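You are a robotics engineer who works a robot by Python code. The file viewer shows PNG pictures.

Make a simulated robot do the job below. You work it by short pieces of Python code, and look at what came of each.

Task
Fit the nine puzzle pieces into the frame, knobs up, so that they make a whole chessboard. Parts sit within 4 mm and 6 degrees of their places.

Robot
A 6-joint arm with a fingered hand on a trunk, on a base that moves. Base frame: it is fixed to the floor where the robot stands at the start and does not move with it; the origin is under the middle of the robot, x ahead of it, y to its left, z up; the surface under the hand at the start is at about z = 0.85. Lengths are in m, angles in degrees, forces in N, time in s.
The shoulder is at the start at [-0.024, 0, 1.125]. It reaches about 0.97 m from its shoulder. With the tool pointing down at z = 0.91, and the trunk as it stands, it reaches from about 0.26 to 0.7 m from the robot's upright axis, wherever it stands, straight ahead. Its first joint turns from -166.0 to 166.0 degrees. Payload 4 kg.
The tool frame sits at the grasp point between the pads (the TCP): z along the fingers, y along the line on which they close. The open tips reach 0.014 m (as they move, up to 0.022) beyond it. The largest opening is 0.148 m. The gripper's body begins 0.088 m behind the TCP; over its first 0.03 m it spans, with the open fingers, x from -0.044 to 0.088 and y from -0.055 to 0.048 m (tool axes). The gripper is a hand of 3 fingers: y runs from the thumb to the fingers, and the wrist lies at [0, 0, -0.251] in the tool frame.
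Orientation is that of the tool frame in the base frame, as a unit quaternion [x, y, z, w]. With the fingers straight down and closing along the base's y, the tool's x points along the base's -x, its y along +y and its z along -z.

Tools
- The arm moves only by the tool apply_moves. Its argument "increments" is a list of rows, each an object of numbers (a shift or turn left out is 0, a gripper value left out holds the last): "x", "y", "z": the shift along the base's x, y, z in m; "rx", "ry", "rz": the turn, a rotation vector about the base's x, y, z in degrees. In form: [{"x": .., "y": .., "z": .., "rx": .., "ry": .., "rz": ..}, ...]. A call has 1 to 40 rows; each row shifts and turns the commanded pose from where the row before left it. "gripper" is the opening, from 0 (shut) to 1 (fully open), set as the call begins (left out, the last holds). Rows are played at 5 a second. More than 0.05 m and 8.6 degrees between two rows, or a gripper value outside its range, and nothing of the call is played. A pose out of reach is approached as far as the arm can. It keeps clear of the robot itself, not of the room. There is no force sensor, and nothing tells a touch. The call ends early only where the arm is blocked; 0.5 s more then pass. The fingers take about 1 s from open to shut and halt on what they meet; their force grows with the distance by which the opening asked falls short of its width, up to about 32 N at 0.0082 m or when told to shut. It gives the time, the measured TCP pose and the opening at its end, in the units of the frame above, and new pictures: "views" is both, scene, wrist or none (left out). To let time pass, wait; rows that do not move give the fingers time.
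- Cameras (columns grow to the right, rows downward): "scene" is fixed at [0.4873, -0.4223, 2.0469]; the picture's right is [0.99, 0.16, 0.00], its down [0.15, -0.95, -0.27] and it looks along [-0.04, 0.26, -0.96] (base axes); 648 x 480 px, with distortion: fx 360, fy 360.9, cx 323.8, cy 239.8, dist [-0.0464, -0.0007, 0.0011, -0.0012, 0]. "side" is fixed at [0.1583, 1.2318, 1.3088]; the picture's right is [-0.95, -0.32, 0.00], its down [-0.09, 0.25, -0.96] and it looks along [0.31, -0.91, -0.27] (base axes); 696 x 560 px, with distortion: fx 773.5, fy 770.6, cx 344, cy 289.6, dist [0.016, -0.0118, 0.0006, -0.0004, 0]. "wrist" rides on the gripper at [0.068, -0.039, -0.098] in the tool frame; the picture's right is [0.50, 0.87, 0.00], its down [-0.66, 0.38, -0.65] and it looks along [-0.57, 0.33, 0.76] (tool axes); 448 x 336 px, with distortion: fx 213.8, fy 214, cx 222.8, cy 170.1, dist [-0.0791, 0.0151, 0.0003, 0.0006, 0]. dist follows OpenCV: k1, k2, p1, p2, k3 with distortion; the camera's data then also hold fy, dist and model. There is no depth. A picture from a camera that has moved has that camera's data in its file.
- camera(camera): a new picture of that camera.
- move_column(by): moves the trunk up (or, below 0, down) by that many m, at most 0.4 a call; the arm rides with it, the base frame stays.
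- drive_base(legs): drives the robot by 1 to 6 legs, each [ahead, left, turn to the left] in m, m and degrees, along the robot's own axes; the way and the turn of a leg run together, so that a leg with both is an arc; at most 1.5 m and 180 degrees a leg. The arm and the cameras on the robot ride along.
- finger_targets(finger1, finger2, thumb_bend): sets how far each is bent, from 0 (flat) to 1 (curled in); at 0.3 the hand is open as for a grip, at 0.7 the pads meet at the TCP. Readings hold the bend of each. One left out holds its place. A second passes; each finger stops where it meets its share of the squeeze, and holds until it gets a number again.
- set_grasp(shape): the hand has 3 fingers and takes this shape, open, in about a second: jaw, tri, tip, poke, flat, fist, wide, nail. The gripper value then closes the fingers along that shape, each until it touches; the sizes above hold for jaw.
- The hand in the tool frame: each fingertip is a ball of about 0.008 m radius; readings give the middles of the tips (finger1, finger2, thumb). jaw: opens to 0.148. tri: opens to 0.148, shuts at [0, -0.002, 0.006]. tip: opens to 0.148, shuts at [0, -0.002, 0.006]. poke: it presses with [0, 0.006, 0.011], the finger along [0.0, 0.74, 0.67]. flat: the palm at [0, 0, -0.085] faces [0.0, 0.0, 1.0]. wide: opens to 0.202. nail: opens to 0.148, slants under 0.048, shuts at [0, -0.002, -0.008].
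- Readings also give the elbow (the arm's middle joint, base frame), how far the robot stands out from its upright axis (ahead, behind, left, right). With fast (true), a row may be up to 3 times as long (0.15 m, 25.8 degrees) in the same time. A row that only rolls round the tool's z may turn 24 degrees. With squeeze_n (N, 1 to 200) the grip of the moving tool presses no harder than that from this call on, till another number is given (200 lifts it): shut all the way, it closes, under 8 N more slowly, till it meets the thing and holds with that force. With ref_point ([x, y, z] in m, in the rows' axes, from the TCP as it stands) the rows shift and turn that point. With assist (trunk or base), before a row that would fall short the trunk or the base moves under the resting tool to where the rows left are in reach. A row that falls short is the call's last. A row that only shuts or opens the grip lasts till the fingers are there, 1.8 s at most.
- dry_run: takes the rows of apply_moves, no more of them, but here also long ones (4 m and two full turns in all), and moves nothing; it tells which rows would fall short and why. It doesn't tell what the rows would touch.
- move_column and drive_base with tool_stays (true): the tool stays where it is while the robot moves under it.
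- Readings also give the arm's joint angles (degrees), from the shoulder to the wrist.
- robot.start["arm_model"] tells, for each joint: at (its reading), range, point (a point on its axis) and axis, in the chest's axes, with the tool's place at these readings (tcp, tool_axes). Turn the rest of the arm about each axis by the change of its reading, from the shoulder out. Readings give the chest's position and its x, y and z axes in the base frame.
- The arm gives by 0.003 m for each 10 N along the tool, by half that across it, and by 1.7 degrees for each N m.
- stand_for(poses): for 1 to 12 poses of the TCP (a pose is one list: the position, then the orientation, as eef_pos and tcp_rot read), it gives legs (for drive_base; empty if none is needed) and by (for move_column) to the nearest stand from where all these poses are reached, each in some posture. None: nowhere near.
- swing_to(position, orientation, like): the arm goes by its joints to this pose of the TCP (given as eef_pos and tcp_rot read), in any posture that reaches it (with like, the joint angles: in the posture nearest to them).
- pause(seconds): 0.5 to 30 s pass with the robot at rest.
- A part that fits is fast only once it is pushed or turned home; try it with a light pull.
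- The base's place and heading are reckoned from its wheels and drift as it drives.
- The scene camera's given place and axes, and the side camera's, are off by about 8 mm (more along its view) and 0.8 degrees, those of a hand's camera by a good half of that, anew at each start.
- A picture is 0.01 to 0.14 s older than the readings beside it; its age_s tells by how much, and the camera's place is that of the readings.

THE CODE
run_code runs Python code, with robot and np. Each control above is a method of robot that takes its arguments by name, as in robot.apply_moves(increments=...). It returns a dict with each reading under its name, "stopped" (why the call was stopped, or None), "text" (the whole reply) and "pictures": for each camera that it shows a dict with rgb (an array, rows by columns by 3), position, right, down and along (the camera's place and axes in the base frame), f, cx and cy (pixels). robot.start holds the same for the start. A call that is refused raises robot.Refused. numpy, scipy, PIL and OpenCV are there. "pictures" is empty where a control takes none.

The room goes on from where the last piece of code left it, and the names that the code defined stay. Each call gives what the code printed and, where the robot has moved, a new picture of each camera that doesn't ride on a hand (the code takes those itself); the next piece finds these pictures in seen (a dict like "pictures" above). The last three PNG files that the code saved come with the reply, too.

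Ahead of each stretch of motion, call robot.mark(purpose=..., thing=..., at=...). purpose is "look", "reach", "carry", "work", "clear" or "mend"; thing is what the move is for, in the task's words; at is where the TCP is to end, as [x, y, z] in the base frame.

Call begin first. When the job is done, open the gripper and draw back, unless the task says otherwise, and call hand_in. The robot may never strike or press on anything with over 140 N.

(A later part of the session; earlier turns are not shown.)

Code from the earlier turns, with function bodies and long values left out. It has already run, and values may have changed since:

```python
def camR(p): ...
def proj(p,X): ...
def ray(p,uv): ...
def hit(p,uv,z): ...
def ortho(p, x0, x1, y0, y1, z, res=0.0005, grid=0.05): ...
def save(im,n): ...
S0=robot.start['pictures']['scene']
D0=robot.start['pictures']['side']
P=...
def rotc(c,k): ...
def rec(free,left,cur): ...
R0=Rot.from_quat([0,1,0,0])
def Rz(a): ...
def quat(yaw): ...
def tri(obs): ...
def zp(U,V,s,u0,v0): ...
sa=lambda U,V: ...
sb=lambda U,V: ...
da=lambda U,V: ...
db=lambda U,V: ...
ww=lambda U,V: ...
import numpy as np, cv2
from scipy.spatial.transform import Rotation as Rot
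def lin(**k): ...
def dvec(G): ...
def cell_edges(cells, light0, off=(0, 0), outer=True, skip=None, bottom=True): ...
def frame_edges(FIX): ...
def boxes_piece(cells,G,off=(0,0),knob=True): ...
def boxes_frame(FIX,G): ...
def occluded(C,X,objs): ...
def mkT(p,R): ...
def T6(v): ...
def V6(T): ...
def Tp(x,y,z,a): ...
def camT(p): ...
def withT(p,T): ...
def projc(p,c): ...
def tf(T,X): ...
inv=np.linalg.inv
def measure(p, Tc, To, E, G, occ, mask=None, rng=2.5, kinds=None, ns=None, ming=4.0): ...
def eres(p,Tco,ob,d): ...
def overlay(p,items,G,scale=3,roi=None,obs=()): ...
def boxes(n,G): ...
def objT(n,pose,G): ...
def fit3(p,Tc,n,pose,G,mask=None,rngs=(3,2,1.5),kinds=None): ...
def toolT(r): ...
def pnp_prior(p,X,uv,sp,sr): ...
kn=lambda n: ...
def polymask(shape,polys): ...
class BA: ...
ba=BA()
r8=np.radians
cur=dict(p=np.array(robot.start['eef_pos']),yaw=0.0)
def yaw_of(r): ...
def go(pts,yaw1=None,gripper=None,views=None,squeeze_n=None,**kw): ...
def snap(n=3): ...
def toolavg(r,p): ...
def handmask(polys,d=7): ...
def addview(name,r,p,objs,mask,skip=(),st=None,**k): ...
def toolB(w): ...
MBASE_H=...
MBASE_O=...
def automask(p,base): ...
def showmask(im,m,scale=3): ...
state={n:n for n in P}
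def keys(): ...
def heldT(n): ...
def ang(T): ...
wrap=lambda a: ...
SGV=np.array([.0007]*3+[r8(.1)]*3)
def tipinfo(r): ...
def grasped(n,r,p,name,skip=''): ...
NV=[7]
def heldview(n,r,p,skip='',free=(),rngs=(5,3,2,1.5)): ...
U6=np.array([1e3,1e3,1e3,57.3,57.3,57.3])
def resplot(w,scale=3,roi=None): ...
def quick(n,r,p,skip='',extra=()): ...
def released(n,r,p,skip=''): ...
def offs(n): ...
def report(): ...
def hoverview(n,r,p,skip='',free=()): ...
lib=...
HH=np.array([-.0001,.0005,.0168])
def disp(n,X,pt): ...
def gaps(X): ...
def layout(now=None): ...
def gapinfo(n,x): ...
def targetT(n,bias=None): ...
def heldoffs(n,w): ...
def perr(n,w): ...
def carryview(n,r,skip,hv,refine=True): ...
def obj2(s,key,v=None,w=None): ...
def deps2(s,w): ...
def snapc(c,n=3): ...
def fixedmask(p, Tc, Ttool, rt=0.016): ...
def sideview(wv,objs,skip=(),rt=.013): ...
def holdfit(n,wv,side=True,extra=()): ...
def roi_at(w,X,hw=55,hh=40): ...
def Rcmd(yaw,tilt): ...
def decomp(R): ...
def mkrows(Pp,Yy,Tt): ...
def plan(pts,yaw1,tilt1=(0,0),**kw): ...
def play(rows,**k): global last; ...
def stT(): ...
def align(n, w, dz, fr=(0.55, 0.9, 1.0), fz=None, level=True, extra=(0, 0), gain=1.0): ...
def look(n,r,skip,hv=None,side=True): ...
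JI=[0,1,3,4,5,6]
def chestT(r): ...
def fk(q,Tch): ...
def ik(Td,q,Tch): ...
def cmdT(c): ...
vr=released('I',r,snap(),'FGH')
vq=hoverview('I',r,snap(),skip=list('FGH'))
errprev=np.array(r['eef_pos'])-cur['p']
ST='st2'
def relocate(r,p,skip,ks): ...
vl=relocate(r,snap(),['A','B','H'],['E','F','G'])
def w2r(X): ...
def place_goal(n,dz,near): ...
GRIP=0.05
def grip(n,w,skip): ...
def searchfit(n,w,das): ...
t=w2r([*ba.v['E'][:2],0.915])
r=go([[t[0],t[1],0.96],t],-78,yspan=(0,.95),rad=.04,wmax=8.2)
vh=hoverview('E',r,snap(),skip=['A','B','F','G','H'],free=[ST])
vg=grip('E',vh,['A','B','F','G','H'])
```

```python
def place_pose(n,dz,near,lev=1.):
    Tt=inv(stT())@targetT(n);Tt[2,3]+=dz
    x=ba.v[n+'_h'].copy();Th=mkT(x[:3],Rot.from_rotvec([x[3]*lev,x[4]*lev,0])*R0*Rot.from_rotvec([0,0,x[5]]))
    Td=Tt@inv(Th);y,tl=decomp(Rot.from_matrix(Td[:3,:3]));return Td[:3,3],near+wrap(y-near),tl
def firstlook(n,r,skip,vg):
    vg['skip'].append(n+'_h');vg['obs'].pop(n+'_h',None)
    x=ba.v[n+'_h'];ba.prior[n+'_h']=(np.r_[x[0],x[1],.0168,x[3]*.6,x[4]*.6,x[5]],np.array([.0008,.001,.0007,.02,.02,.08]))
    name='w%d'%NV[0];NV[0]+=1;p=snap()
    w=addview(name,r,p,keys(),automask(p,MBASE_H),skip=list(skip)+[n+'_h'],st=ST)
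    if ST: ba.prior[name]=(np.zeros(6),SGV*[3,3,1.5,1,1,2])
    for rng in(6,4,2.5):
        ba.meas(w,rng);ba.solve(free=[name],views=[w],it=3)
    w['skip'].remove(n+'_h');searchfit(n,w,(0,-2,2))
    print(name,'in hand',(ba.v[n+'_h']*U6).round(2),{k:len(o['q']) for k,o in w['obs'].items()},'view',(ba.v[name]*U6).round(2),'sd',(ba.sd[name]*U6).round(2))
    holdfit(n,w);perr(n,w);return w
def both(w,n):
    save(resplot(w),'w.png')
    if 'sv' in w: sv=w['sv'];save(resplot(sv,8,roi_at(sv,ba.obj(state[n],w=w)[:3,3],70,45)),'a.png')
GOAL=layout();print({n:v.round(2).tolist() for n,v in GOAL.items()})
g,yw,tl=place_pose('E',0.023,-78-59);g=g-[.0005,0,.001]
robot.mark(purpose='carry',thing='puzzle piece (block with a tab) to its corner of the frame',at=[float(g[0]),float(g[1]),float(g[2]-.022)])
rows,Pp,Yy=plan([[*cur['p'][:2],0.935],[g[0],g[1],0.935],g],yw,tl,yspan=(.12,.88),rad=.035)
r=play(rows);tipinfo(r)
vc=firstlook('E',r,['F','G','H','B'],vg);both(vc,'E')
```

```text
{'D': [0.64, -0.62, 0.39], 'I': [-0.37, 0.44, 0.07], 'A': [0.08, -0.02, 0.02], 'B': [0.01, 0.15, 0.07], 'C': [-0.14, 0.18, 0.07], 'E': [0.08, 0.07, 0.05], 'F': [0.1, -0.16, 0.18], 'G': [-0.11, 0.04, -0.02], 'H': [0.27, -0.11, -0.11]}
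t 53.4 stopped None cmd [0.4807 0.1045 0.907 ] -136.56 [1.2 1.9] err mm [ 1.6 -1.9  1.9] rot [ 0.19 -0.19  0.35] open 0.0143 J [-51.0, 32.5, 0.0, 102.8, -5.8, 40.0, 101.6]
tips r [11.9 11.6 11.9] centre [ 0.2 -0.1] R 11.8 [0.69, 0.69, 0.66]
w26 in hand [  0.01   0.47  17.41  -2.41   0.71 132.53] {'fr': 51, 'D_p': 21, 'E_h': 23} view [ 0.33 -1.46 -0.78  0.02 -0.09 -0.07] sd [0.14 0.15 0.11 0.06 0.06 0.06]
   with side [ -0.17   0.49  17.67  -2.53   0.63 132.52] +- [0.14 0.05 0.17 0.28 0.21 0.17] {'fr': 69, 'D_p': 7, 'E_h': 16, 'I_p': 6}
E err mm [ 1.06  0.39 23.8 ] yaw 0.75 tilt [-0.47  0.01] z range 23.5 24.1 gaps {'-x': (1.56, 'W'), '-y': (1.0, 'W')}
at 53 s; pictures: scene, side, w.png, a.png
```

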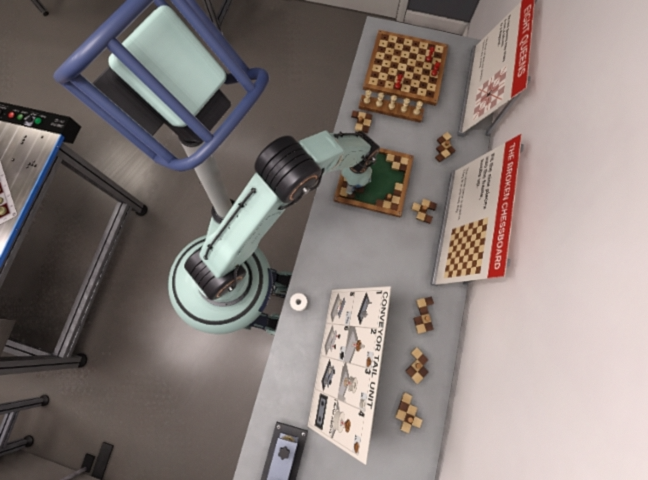

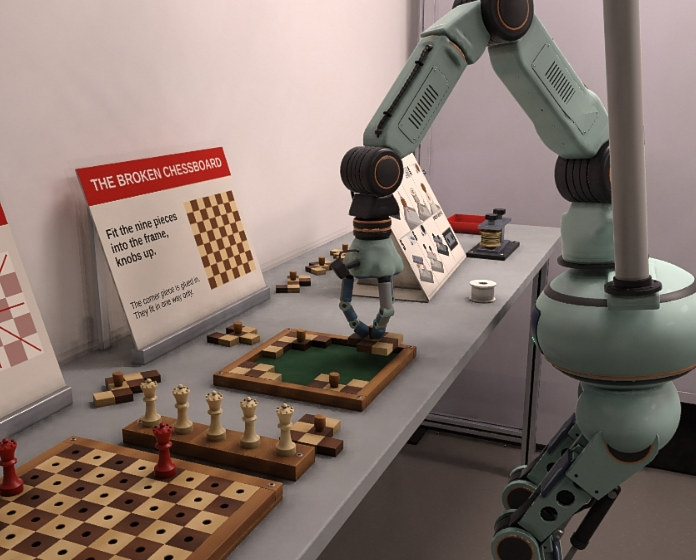

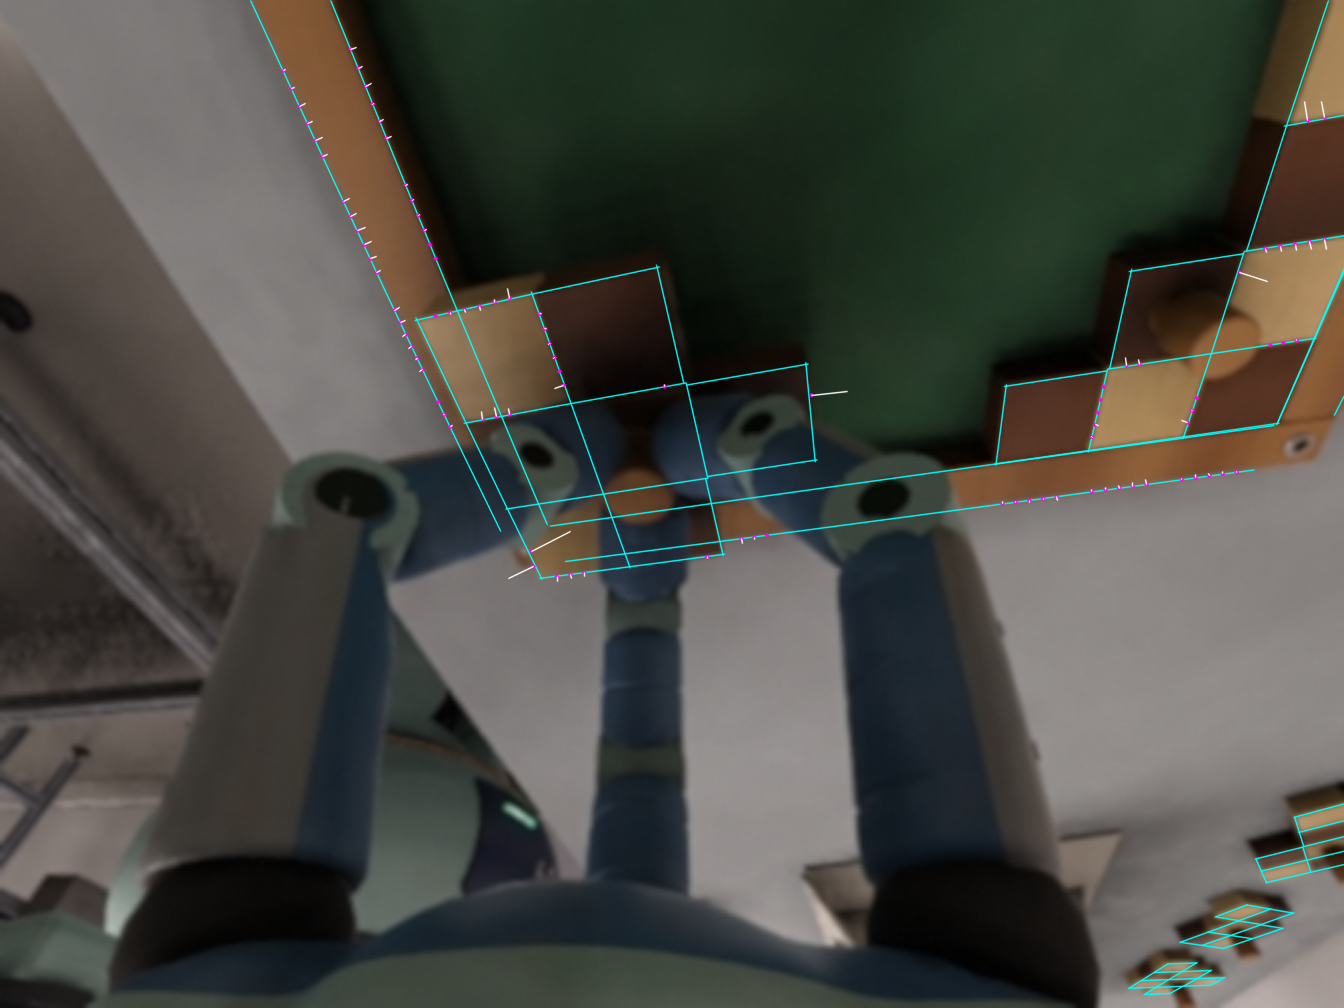

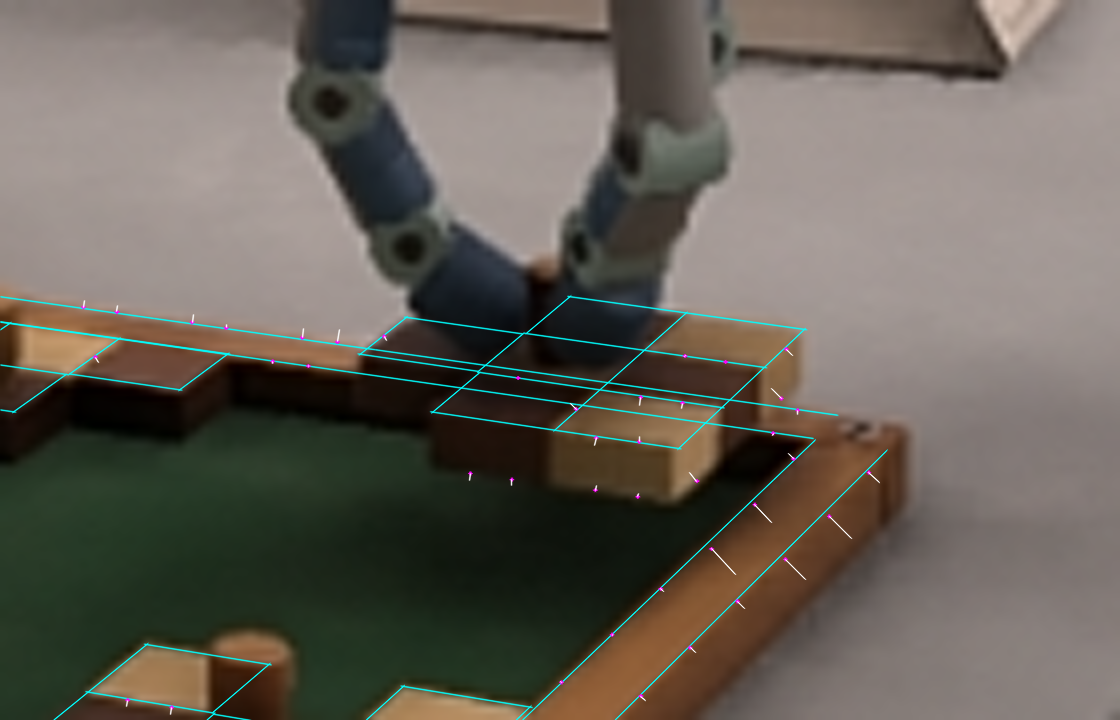

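```python
vg['skip'].remove('E_h');ba.meas(vg,1.5)
ba.solve(free=[vc['name'],'E_h'],views=[vc,vc['sv'],vg]);print((ba.v['E_h']*U6).round(2));perr('E',vc)
r=align('E',vc,0.004,fr=(.8,1,1,1,1),fz=(.15,.38,.6,.82,1),level=False,extra=(.9,.9))
vd=look('E',r,list('FGHB'),[vc,vc['sv'],vg]);both(vd,'E')
```

```text
[  0.01   0.32  17.47  -2.33   0.39 132.26]
E err mm [ 0.99  0.63 23.94] yaw 0.52 tilt [-0.2   0.04] z range 23.8 24.1 gaps {'-x': (1.63, 'W'), '-y': (1.39, 'W')}
  move mm [ -0.09   0.27 -19.94] turn [ 0.    0.   -0.52]
t 54.7 stopped None cmd [0.4806 0.1047 0.887 ] -137.08 [1.3 1.9] err mm [1.2 0.8 2. ] rot [ 0.18 -0.19  0.4 ] open 0.0144 J [-50.9, 34.8, 0.0, 103.0, -6.1, 37.5, 102.4]
w27 in hand (this view) [ -0.36   0.43  17.56  -2.1    0.89 131.73] {'fr': 62, 'D_p': 11, 'E_h': 20} tool err [ 5.84 -4.19  2.26] sd [0.11 0.12 0.1  0.06 0.06 0.05]
   with side [ -0.11   0.37  17.52  -2.28   0.46 132.13] +- [0.08 0.03 0.1  0.15 0.12 0.09] {'fr': 65, 'D_p': 7, 'E_h': 11, 'I_p': 6}
E err mm [0.05 1.85 3.84] yaw -0.21 tilt [-0.16 -0.18] z range 3.6 4.0 gaps {'-x': (0.87, 'W'), '-y': (2.88, 'W')}
at 55 s; pictures: scene, side, w.png, a.png
```

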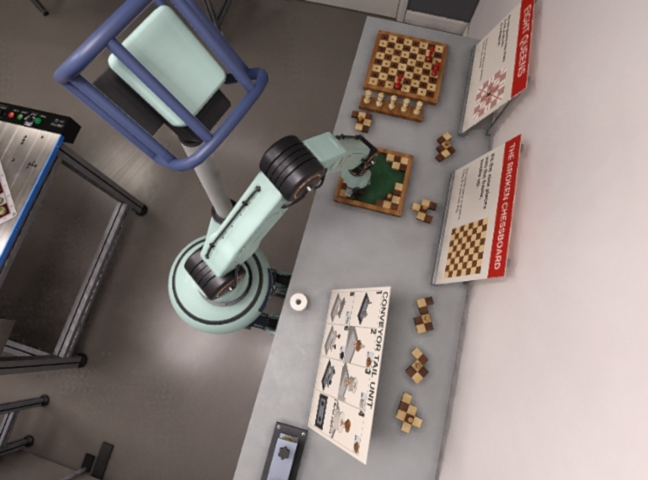

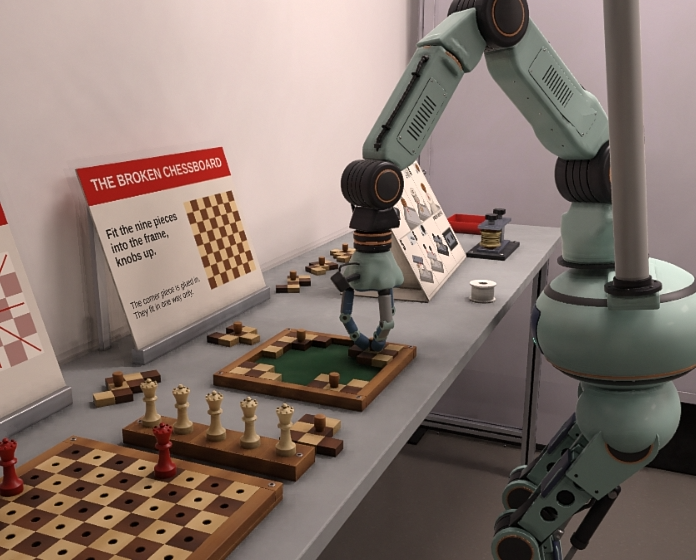

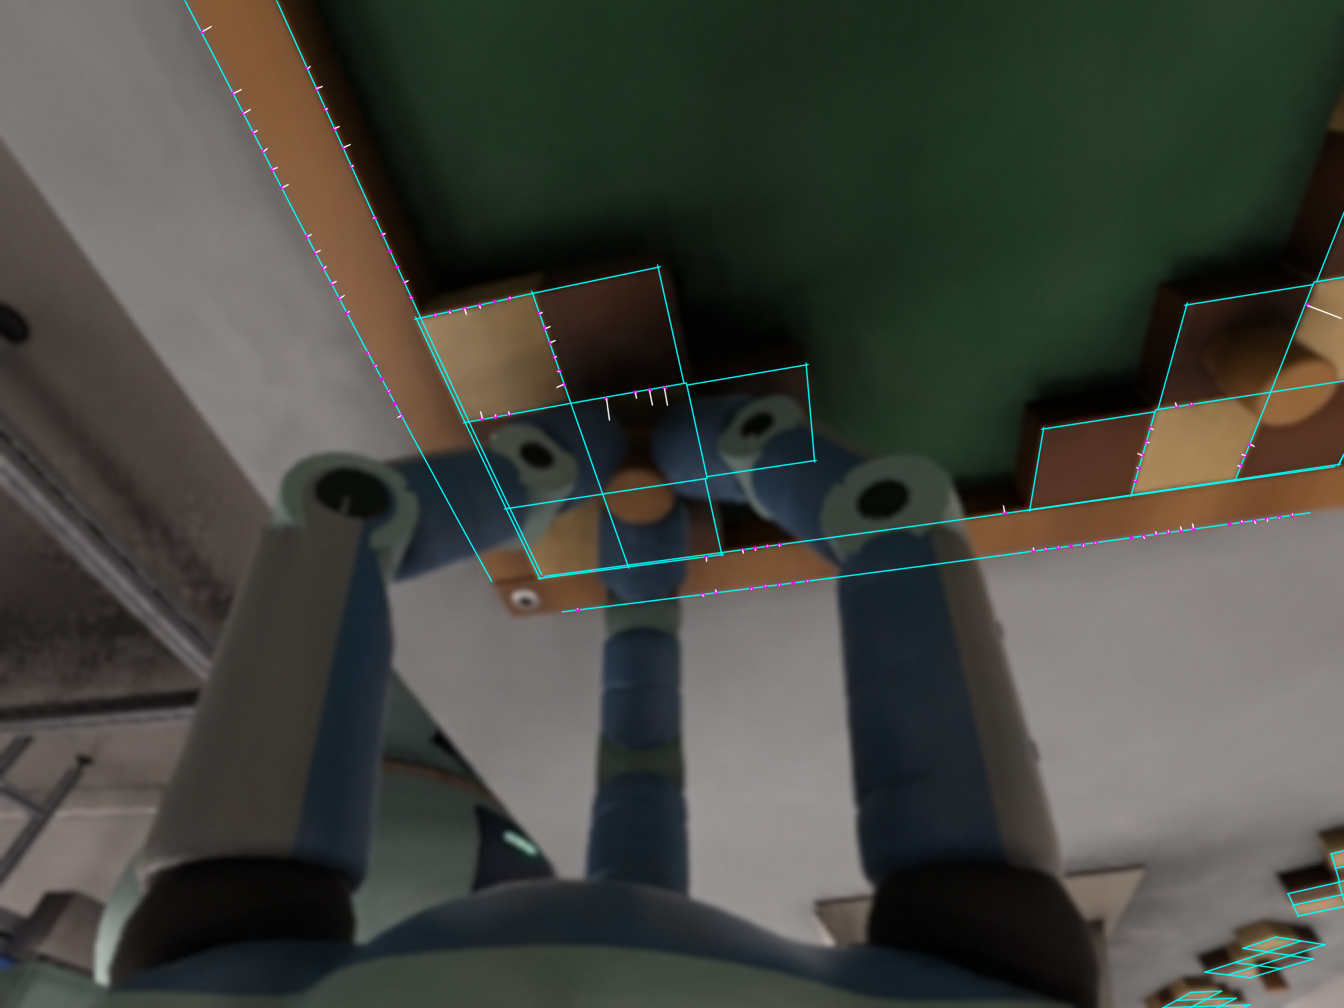

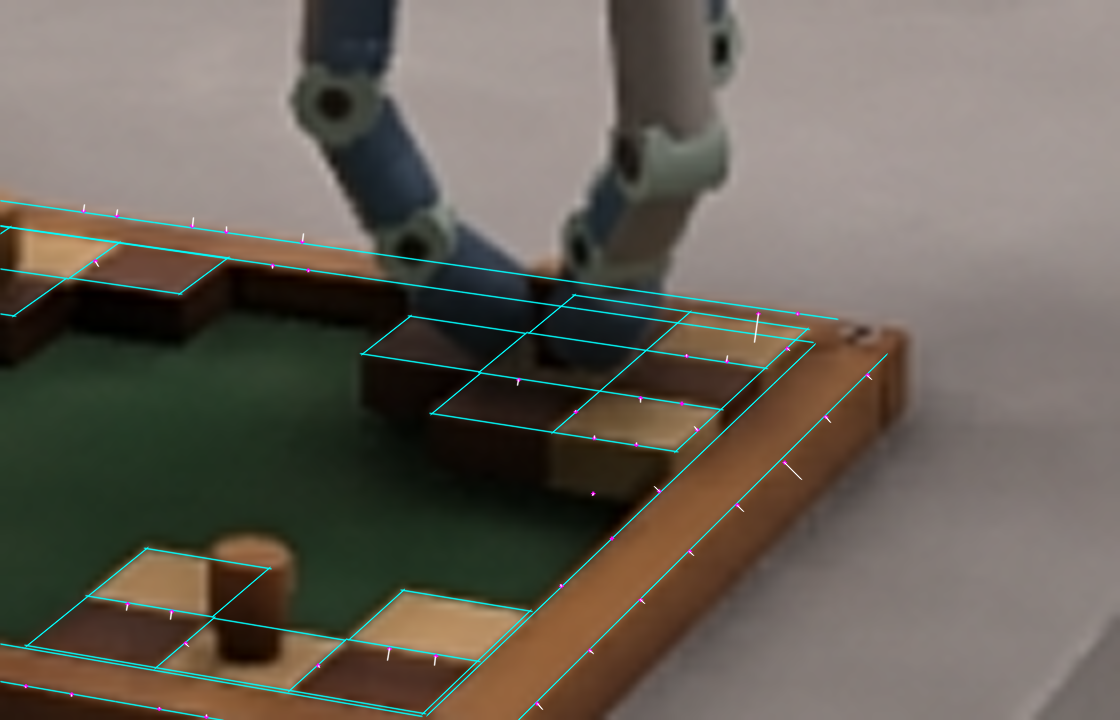

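```python
r=align('E',vd,0.0005,fr=(.7,1,1),fz=(.4,.75,1),level=False,extra=(-.4,-.1))
ve=look('E',r,list('FGHB'),[vc,vc['sv'],vg,vd],side=False)
save(resplot(ve),'w.png')
```

```text
move mm [-0.44 -1.95 -3.34] turn [-0.   -0.    0.21]
t 55.5 stopped None cmd [0.4802 0.1028 0.8837] -136.86 [1.3 1.9] err mm [0.3 0.2 1.2] rot [ 0.18 -0.19  0.19] open 0.0144 J [-50.8, 34.9, 0.0, 103.4, -6.2, 36.9, 102.4]
w28 in hand (this view) [ -0.38   0.56  17.64  -2.8    0.96 132.28] {'fr': 62, 'D_p': 11, 'E_h': 21} tool err [ 5.64 -3.99  1.72] sd [0.11 0.11 0.1  0.06 0.06 0.05]
   with side [ -0.26   0.43  17.56  -2.31   0.59 132.05] +- [0.08 0.02 0.11 0.15 0.12 0.08] {'fr': 62, 'D_p': 11, 'E_h': 20}
E err mm [-0.66 -0.02 -0.1 ] yaw -0.29 tilt [-0.28 -0.25] z range -0.5 0.1 gaps {'-x': (0.26, 'W'), '-y': (0.94, 'W')}
at 55 s; pictures: scene, side, w.png
```

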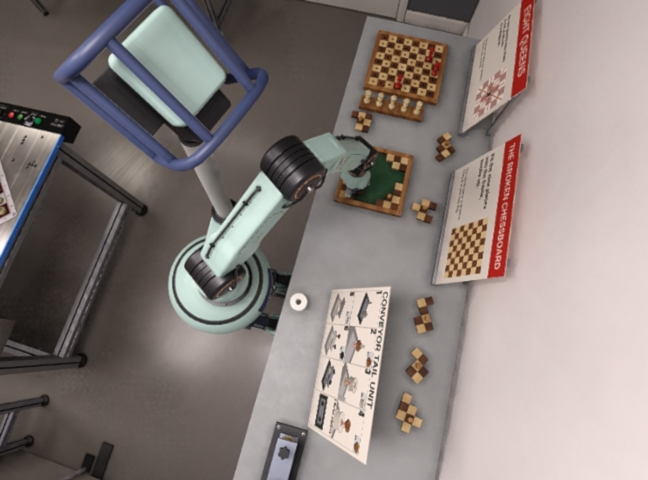

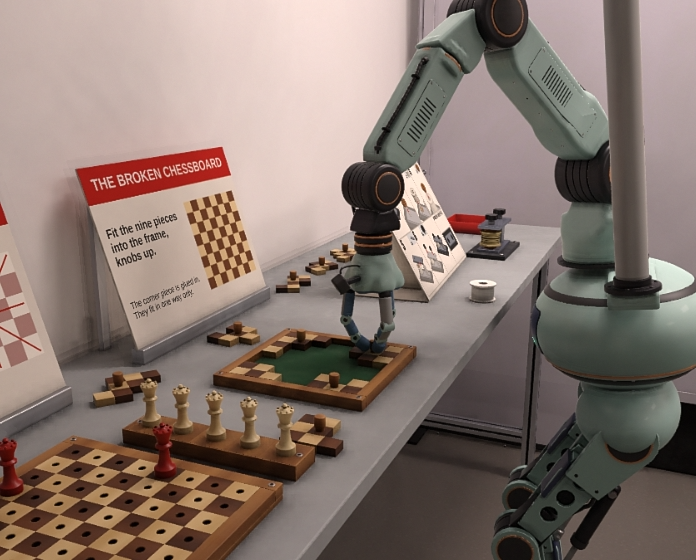

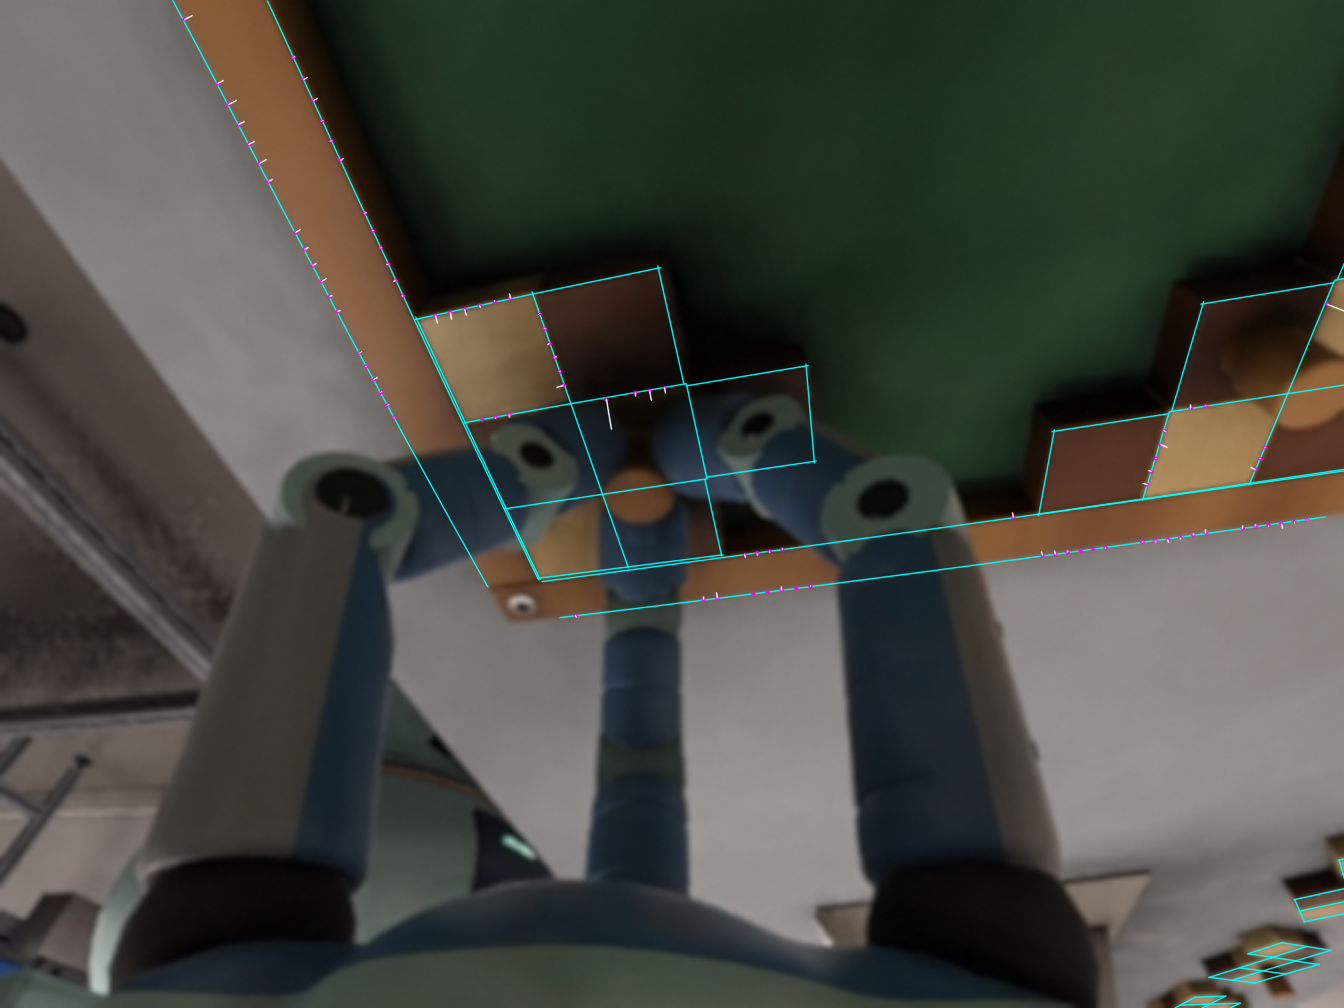

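```python
robot.mark(purpose='clear',thing='puzzle piece (block with a tab)',at=[float(cur['p'][0]),float(cur['p'][1]),0.94])
r=play([dict(x=0)],gripper=0.23)
vr=released('E',r,snap(),'FGHB');report()
save(resplot(vr),'a.png')
from scipy.spatial import cKDTree
Dc=withT(D0,ba.cam(ba.views[1]));Sc=withT(S0,ba.cam(ba.views[0]))
tn=tri([(Sc,sb(724,98)),(Dc,db(452,181))])[0];tfar=tri([(Sc,(366,463)),(Dc,db(682,96))])[0]
bn=hit(Sc,sb(373,120),.852)[0];bf=hit(Sc,sb(226,938),.852)[0]
b1=tri([(Sc,(521,135)),(Dc,(77,168))])[0];b2=tri([(Sc,(505,277)),(Dc,(223,147))])[0];f2,f1=hit(Sc,[(433,283),(452,172)],0.865)
q1=hit(Sc,[(460,133),(476,42)],.865);q2=hit(Sc,[(528,88),(535,0)],1.157)
wl=hit(Sc,[(469,290),(438,479)],0.85);print(tn,tfar,bn,bf,b1,b2,f1,f2,q1,q2,wl)
def quad(a,b,c,d,h=.006):
    a,b,c,d=map(np.array,(a,b,c,d));n=int(np.linalg.norm(b-a)/h)+2;m=int(np.linalg.norm(d-a)/h)+2
    u=np.linspace(0,1,n)[:,None,None];v=np.linspace(0,1,m)[None,:,None]
    return ((a*(1-u)+b*u)*(1-v)+(d*(1-u)+c*u)*v).reshape(-1,3)
wx=lambda y: wl[0][0]+(y-wl[0][1])*(wl[1][0]-wl[0][0])/(wl[1][1]-wl[0][1])
OBS={'conveyor':np.r_[quad(bn,bf,tfar,tn),quad([.69,-.37,.85],[.69,-.58,.85],[.58,-.58,1.03],[.58,-.37,1.03])],
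 'BC':quad(f1,f2,b2,b1),'Qsign':quad(q1[0],q1[1],q2[1],q2[0]),
 'wall':quad([wx(-.9),-.9,.85],[wx(.6),.6,.85],[wx(.6),.6,1.5],[wx(-.9),-.9,1.5],.01),
 'queens':np.concatenate([quad([.487+.049*k-.008,.461-.004*k-.011,.87],[.487+.049*k+.008,.461-.004*k-.011,.87],[.487+.049*k+.008,.461-.004*k-.011,.93],[.487+.049*k-.008,.461-.004*k-.011,.93],.004) for k in range(5)]),
 'spool':quad([.35,-.345,.895],[.405,-.345,.895],[.405,-.29,.895],[.35,-.29,.895])}
KD={k:cKDTree(v) for k,v in OBS.items()}
def spheres(T,q,Tch,held=None,rt=.026):
    S=[]
    for az in(-90,30,150):
        u=np.array([np.cos(r8(az)),np.sin(r8(az)),0]);r_=.012 if held else rt
        for rr,z,a in[(r_,.006,.011),(r_+.016,-.006,.012),(r_+.024,-.02,.012),(r_+.029,-.037,.013),(.045,-.06,.012)]: S.append(('finger',tf(T,u*rr+[0,0,z]),a))
    for z,a in((-.1,.056),(-.14,.045),(-.19,.04),(-.251,.062)): S.append(('hand',tf(T,np.array([0,0,z])),a))
    S.append(('camera',tf(T,np.array([.076,-.044,-.11])),.026))
    _,_,pt=fk(q,Tch);wr=tf(T,np.array([0,0,-.251]))
    for t in np.linspace(0,1,14): S.append(('forearm',pt[3]*(1-t)+wr*t,.045));S.append(('upper',pt[1]*(1-t)+pt[2]*t,.06))
    S.append(('elbow',pt[2],.085))
    if held:
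        for i,j in P[held]['c']: S.append(('piece',tf(T@heldT(held),np.array([i*.026,j*.026,-.005])),.019))
    return S
def check(rows,held=None,start=None,q0=None):
    c=start or cur;R=Rcmd(c['yaw'],c['tilt']);p=c['p'].copy();Tch=chestT(chest);q=np.array(q0 if q0 is not None else np.array(last['joint angles'])[JI]);worst={};qs=[]
    for k,w in enumerate(rows):
        p=p+[w.get(a,0) for a in 'xyz'];R=Rot.from_rotvec([w.get(a,0) for a in('rx','ry','rz')],degrees=True)*R
        q=ik(mkT(p,R),q,Tch);qs.append(q.copy());S=spheres(stT()@mkT(p,R),q,stT()@Tch,held)
        X=np.array([s[1] for s in S]);a=np.array([s[2] for s in S])
        for o,kd in KD.items():
            d=kd.query(X)[0]-a;i=d.argmin()
            if o not in worst or d[i]<worst[o][0]: worst[o]=(round(float(d[i]),3),S[i][0],k)
    print(len(rows),'rows',{o:v for o,v in worst.items() if v[0]<.1},'J3 min',np.min(qs,0)[2].round(1),'J6',np.min(qs,0)[5].round(),np.max(qs,0)[5].round())
    return q
chest=last
t=w2r([*ba.v['F'][:2],0.915])
pts=[[*cur['p'][:2],0.95],[0.70,-0.08,0.96],[0.765,-0.22,0.955],[t[0],t[1],0.95],t]
rowsF,Pp,Yy=plan(pts,-50,yspan=(.08,.92),rad=.05)
check(rowsF);print(robot.dry_run(increments=rowsF)['text'])
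for n,yw in(('G',-25),('H',-90)):
    t_=w2r([*ba.v[n][:2],0.88]);print(n);check([dict(x=0)],start=dict(p=t_,yaw=yw,tilt=np.zeros(2)),q0=[20,50,60,0,55,0])
t_=w2r([*ba.v['F'][:2],0.88]);check([dict(x=0)],start=dict(p=t_,yaw=-50,tilt=np.zeros(2)),q0=[20,50,60,0,55,0])
```

```text
t 56.5 stopped None cmd [0.4802 0.1028 0.8837] -136.86 [1.3 1.9] err mm [ 0.5  0.9 -0.1] rot [ 0.18 -0.19  0.19] open 0.0346 J [-50.7, 35.0, 0.0, 103.4, -6.2, 36.8, 102.3]
{'D': [0.64, -0.62, 0.39], 'E': [0.06, -0.4, 0.2], 'I': [-0.37, 0.44, 0.07]}
[ 0.6245 -0.2616  1.1147] [ 0.6231 -0.6793  1.1146] [ 0.47550405 -0.26117208  0.852     ] [ 0.47283687 -0.68155054  0.852     ] [0.9319 0.2163 1.1589] [ 0.8976 -0.199   1.1582] [0.83146987 0.22744013 0.865     ] [ 0.80063782 -0.18431429  0.865     ] [[0.84978615 0.39336386 0.865     ]
 [0.89046423 0.83647472 0.865     ]] [[0.95235617 0.38279869 1.157     ]
 [0.97887795 0.74302398 1.157     ]] [[ 0.92603799 -0.18403574  0.85      ]
 [ 0.88146563 -0.7600782   0.85      ]]
18 rows {'conveyor': (0.07, 'camera', 14), 'BC': (0.041, 'finger', 12), 'wall': (0.061, 'finger', 17)} J3 min 73.8 J6 -40.0 102.0
every row is in reach
fingertips at the last pose, as now bent (base frame): [[0.783, -0.27, 0.909], [0.811, -0.301, 0.909], [0.768, -0.309, 0.909]]
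G
1 rows {'conveyor': (0.047, 'camera', 0), 'wall': (0.061, 'finger', 0)} J3 min 72.7 J6 -80.0 -80.0
H
1 rows {'conveyor': (0.045, 'forearm', 0), 'wall': (0.06, 'hand', 0)} J3 min 54.5 J6 -29.0 -29.0
1 rows {'conveyor': (0.071, 'forearm', 0), 'BC': (0.057, 'finger', 0), 'wall': (0.061, 'finger', 0)} J3 min 74.4 J6 -40.0 -40.0
at 57 s; pictures: scene, side, a.png
```

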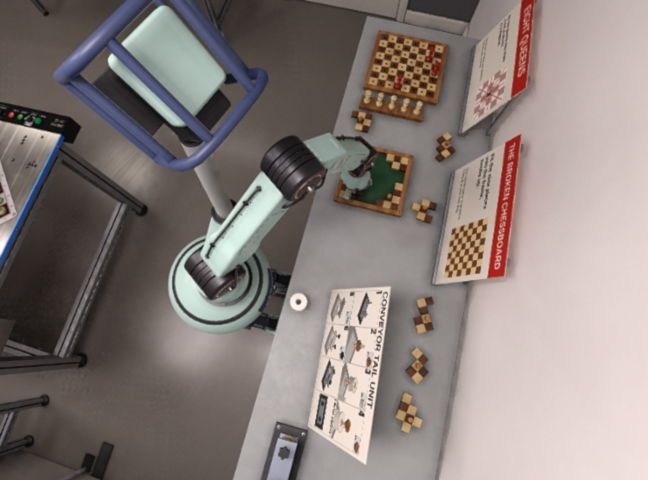

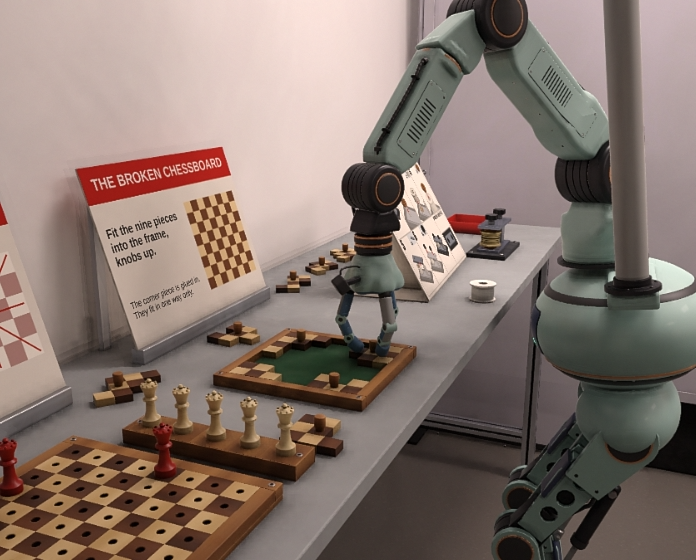

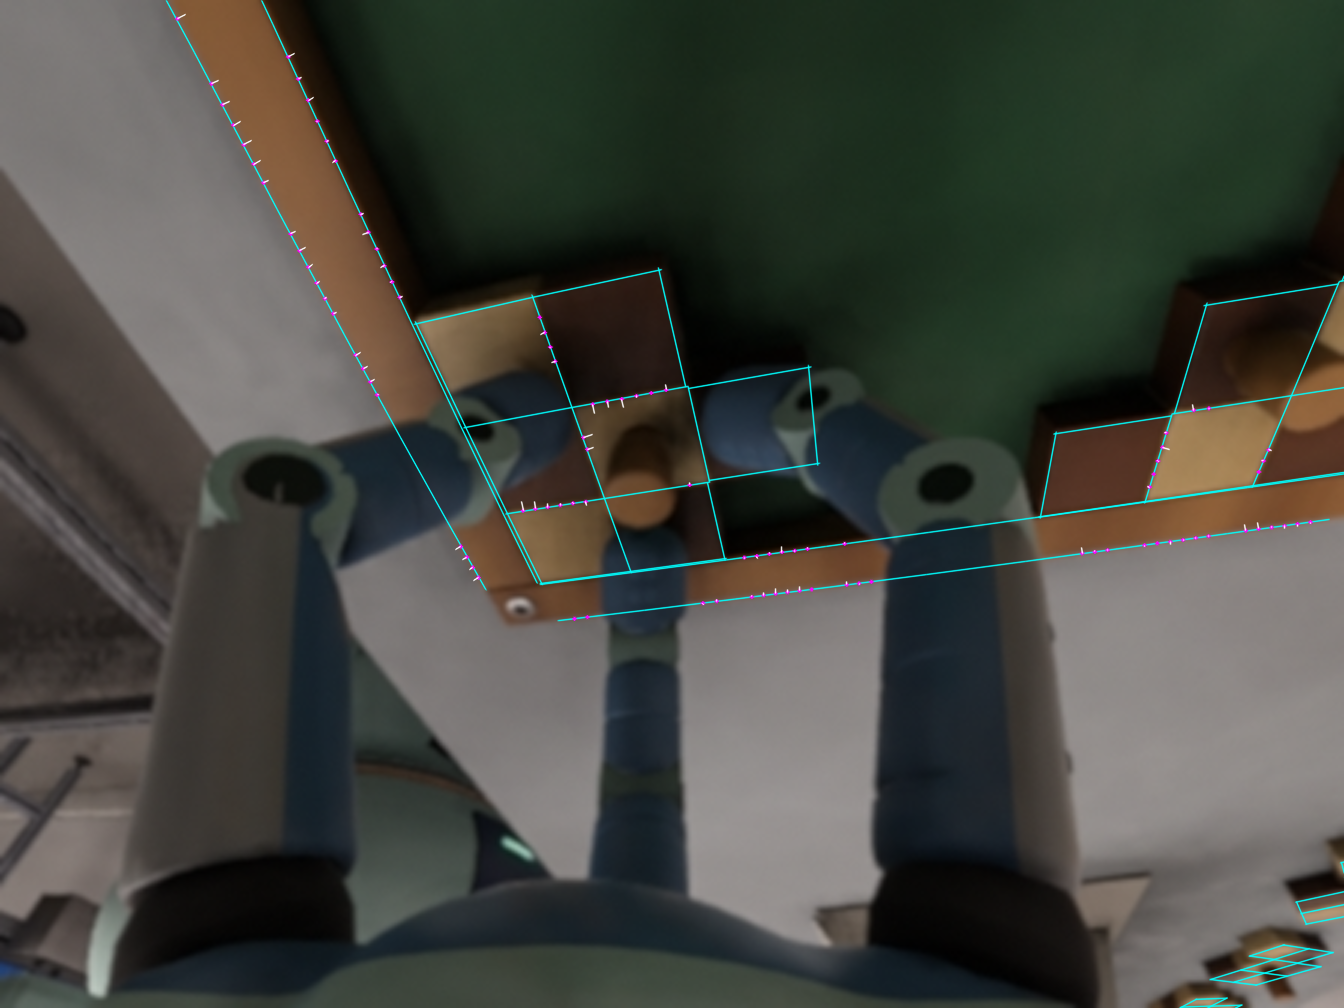

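```python
robot.mark(purpose='reach',thing='puzzle piece (hook with a block) by its knob',at=[float(t[0]),float(t[1]),0.881])
r=play(rowsF)
vh=hoverview('F',r,snap(),skip=['A','B','H'],free=[ST])
save(resplot(vh),'w.png')
sd_=robot.camera(camera='side')['pictures']['side']['rgb'];save(cv2.resize(sd_[40:330,200:520],None,fx=4,fy=4,interpolation=cv2.INTER_CUBIC),'a.png')
```

```text
t 60.5 stopped None cmd [ 0.7868 -0.2936  0.9149] -50.0 [ 0. -0.] err mm [ 1.8 -1.5 -0.3] rot [0.1  0.21 0.1 ] open 0.0342 J [0.2, 43.6, 0.0, 73.4, 0.0, 55.7, -40.2]
w30 F pose change [ 0.15 -0.13 -0.02] knob-tool [ -1.07  -0.01 -53.  ] tool err [ 4.58 -7.43 -0.12] n {'F': 102, 'G': 34} res 0.93
at 60 s; pictures: scene, side, w.png, a.png
```

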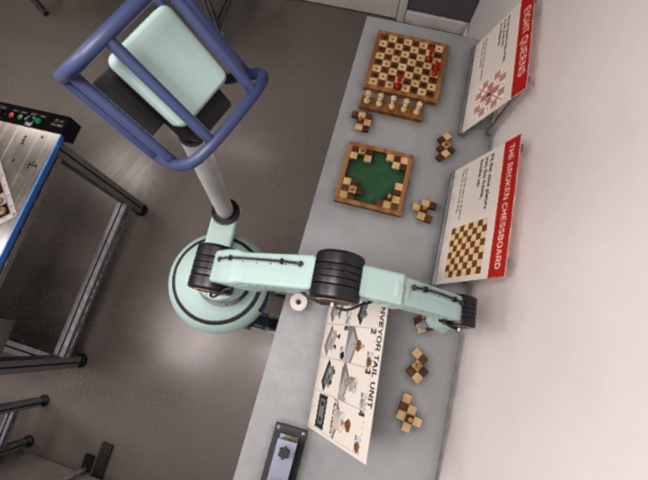

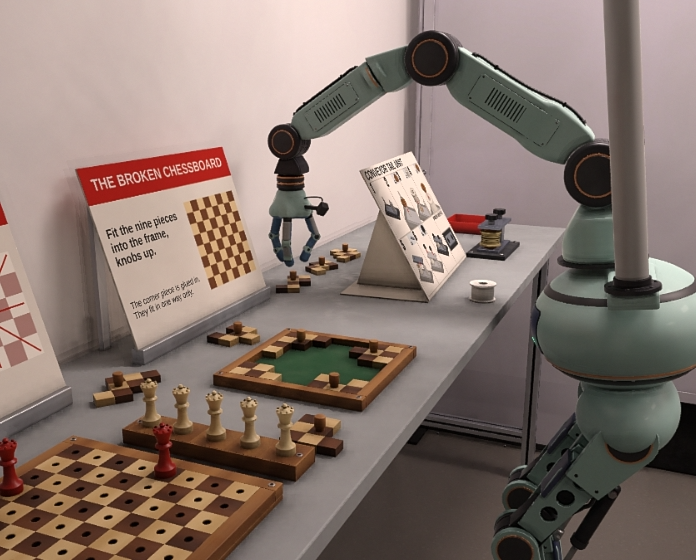

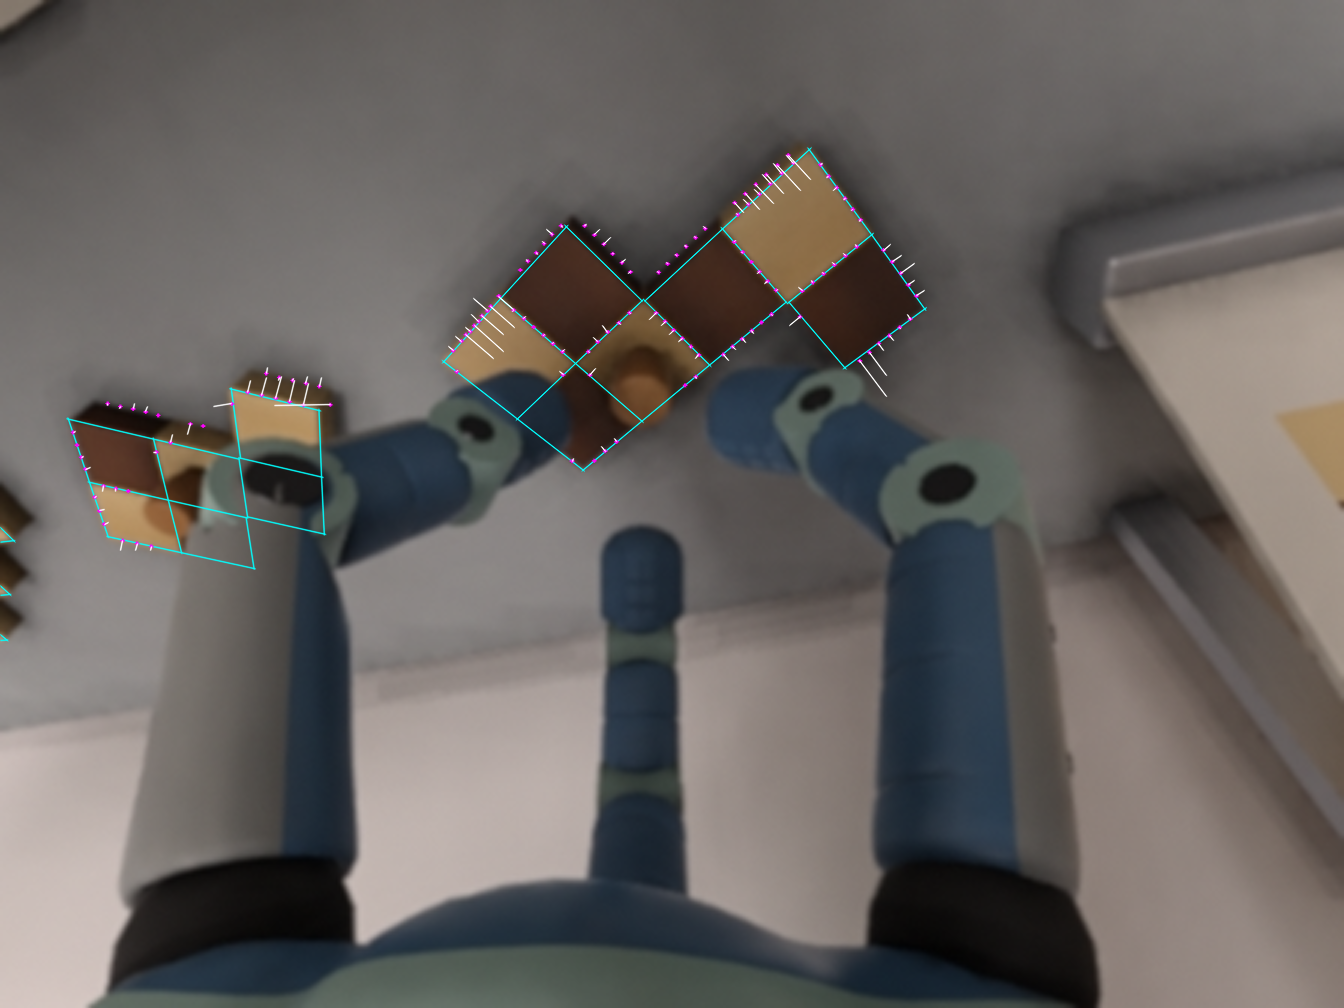

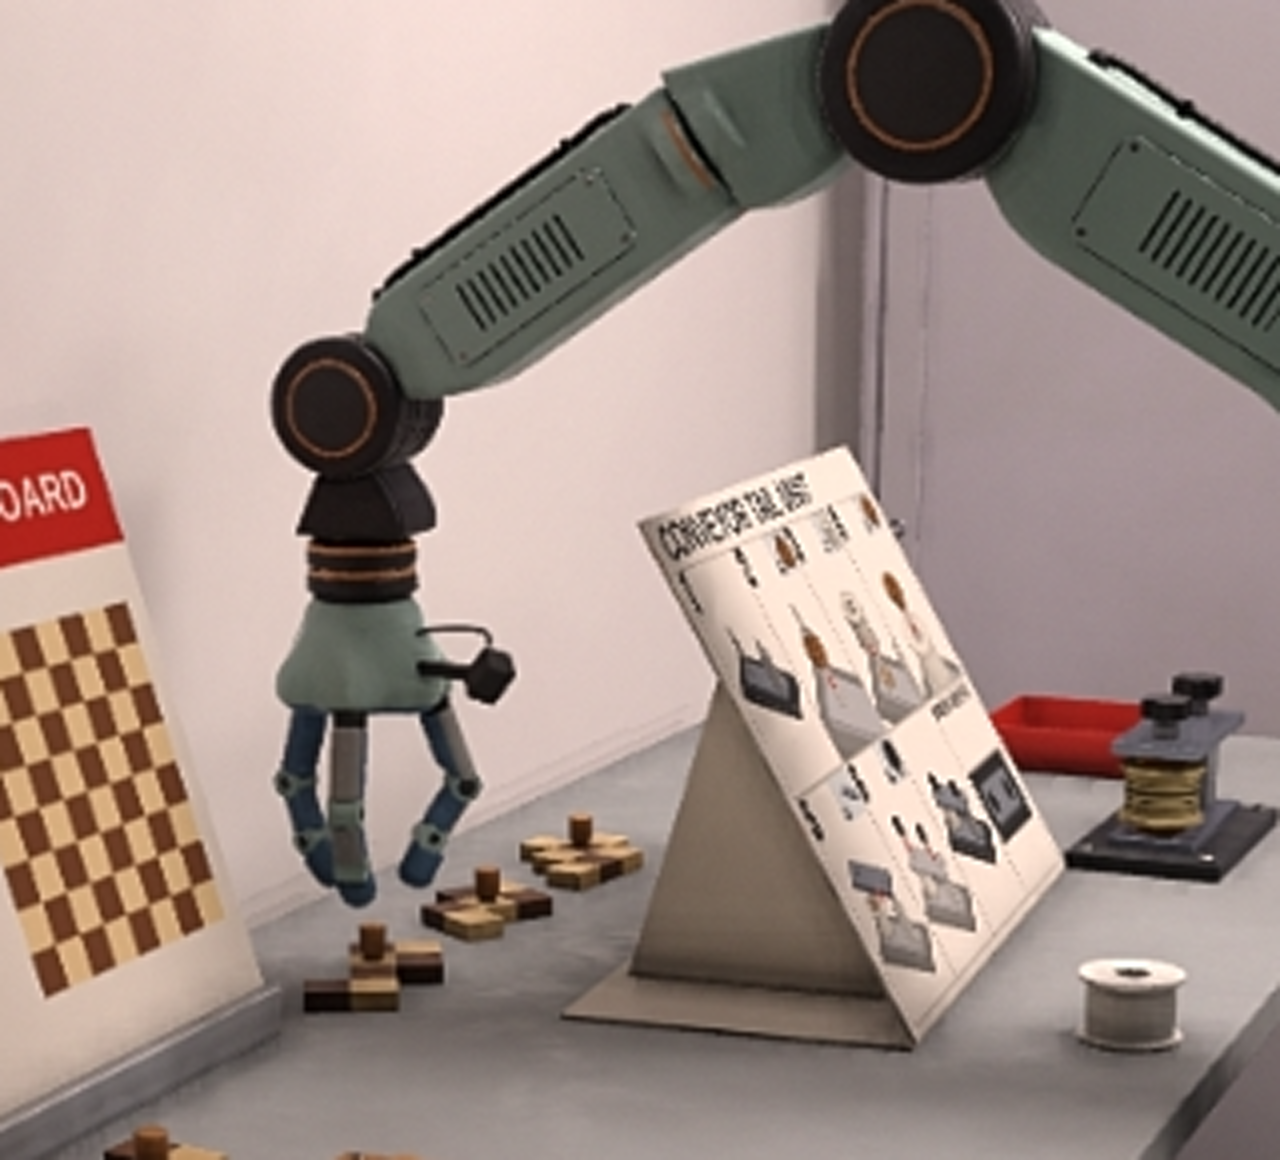

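```python
lib=lib.replace("        m=min(.4,max(.12,","""        if facing and kind in('top','bot','fin','fout') and p['f']!=360.0:
            mid=(M0@d+M1@d)/2;a_=projc(p,tf(Tco,np.array([mid,mid+[0,0,.011 if kind=='bot' else -.011]])));t_=np.diff(projc(p,c),axis=0)[0]/max(L,1e-6)
            wpx=abs((a_[1]-a_[0])@[t_[1],-t_[0]])
            if wpx<3.5 and not(kind=='bot' and not li): continue
        m=min(.4,max(.12,""")
exec(lib)
vg=grip('F',vh,['A','B','H'])
save(resplot(vg),'w.png')
GOAL=layout();print({n:v.round(2).tolist() for n,v in GOAL.items()})
g,yw,tl=place_pose('F',0.026,-50+152);g=g-[.0005,0,.001];print(g,yw,tl)
rowsC,Pp,Yy=plan([[*cur['p'][:2],0.945],[0.75,-0.22,0.95],[0.69,-0.08,0.95],[g[0],g[1],0.945],g],yw,tl,yspan=(.25,.93),rad=.04,wmax=8.2)
check(rowsC,'F');print(robot.dry_run(increments=rowsC)['text'])
```

```text
t 61.4 stopped None cmd [ 0.7853 -0.2939  0.8811] -50.0 [ 0. -0.] err mm [ 0.1 -1.1 -0.2] rot [-0.06  0.15  0.1 ] open 0.0342 J [0.2, 46.2, 0.0, 74.4, 0.0, 52.0, -40.0]
t 62.7 stopped None cmd [ 0.7853 -0.2939  0.8811] -50.0 [ 0. -0.] err mm [ 0.1 -1.1 -0. ] rot [-0.06  0.15  0.1 ] open 0.0132 J [0.2, 46.2, 0.0, 74.5, 0.0, 52.0, -40.0]
tips r [11.3 12.2 12.3] centre [-0.5 -0.4] R 11.9 [0.69, 0.68, 0.67]
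w31 in hand [-0.41  0.44 17.56  0.09  0.2  74.28] +- [0.05 0.09 0.11 0.16 0.19 0.09] turn by grip 0.71 {'F_h': 45, 'G': 57}
{'D': [0.64, -0.62, 0.39], 'E': [0.06, -0.4, 0.2], 'I': [-0.37, 0.44, 0.07], 'A': [0.08, -0.07, 0.05], 'B': [0.01, -0.15, 0.08], 'C': [-0.14, 0.04, 0.12], 'F': [0.09, -0.17, 0.18], 'G': [-0.11, 0.0, 0.02], 'H': [0.29, -0.14, -0.01]}
[0.61773    0.17124338 0.91026818] 101.37187548516596 [0.17464827 0.1252628 ]
26 rows {'conveyor': (0.063, 'camera', 3), 'BC': (0.031, 'piece', 2), 'wall': (0.066, 'hand', 0)} J3 min 64.7 J6 -143.0 -32.0
every row is in reach
fingertips at the last pose, as now bent (base frame): [[0.615, 0.161, 0.905], [0.611, 0.181, 0.905], [0.631, 0.174, 0.906]]
at 63 s; pictures: scene, side, w.png
```

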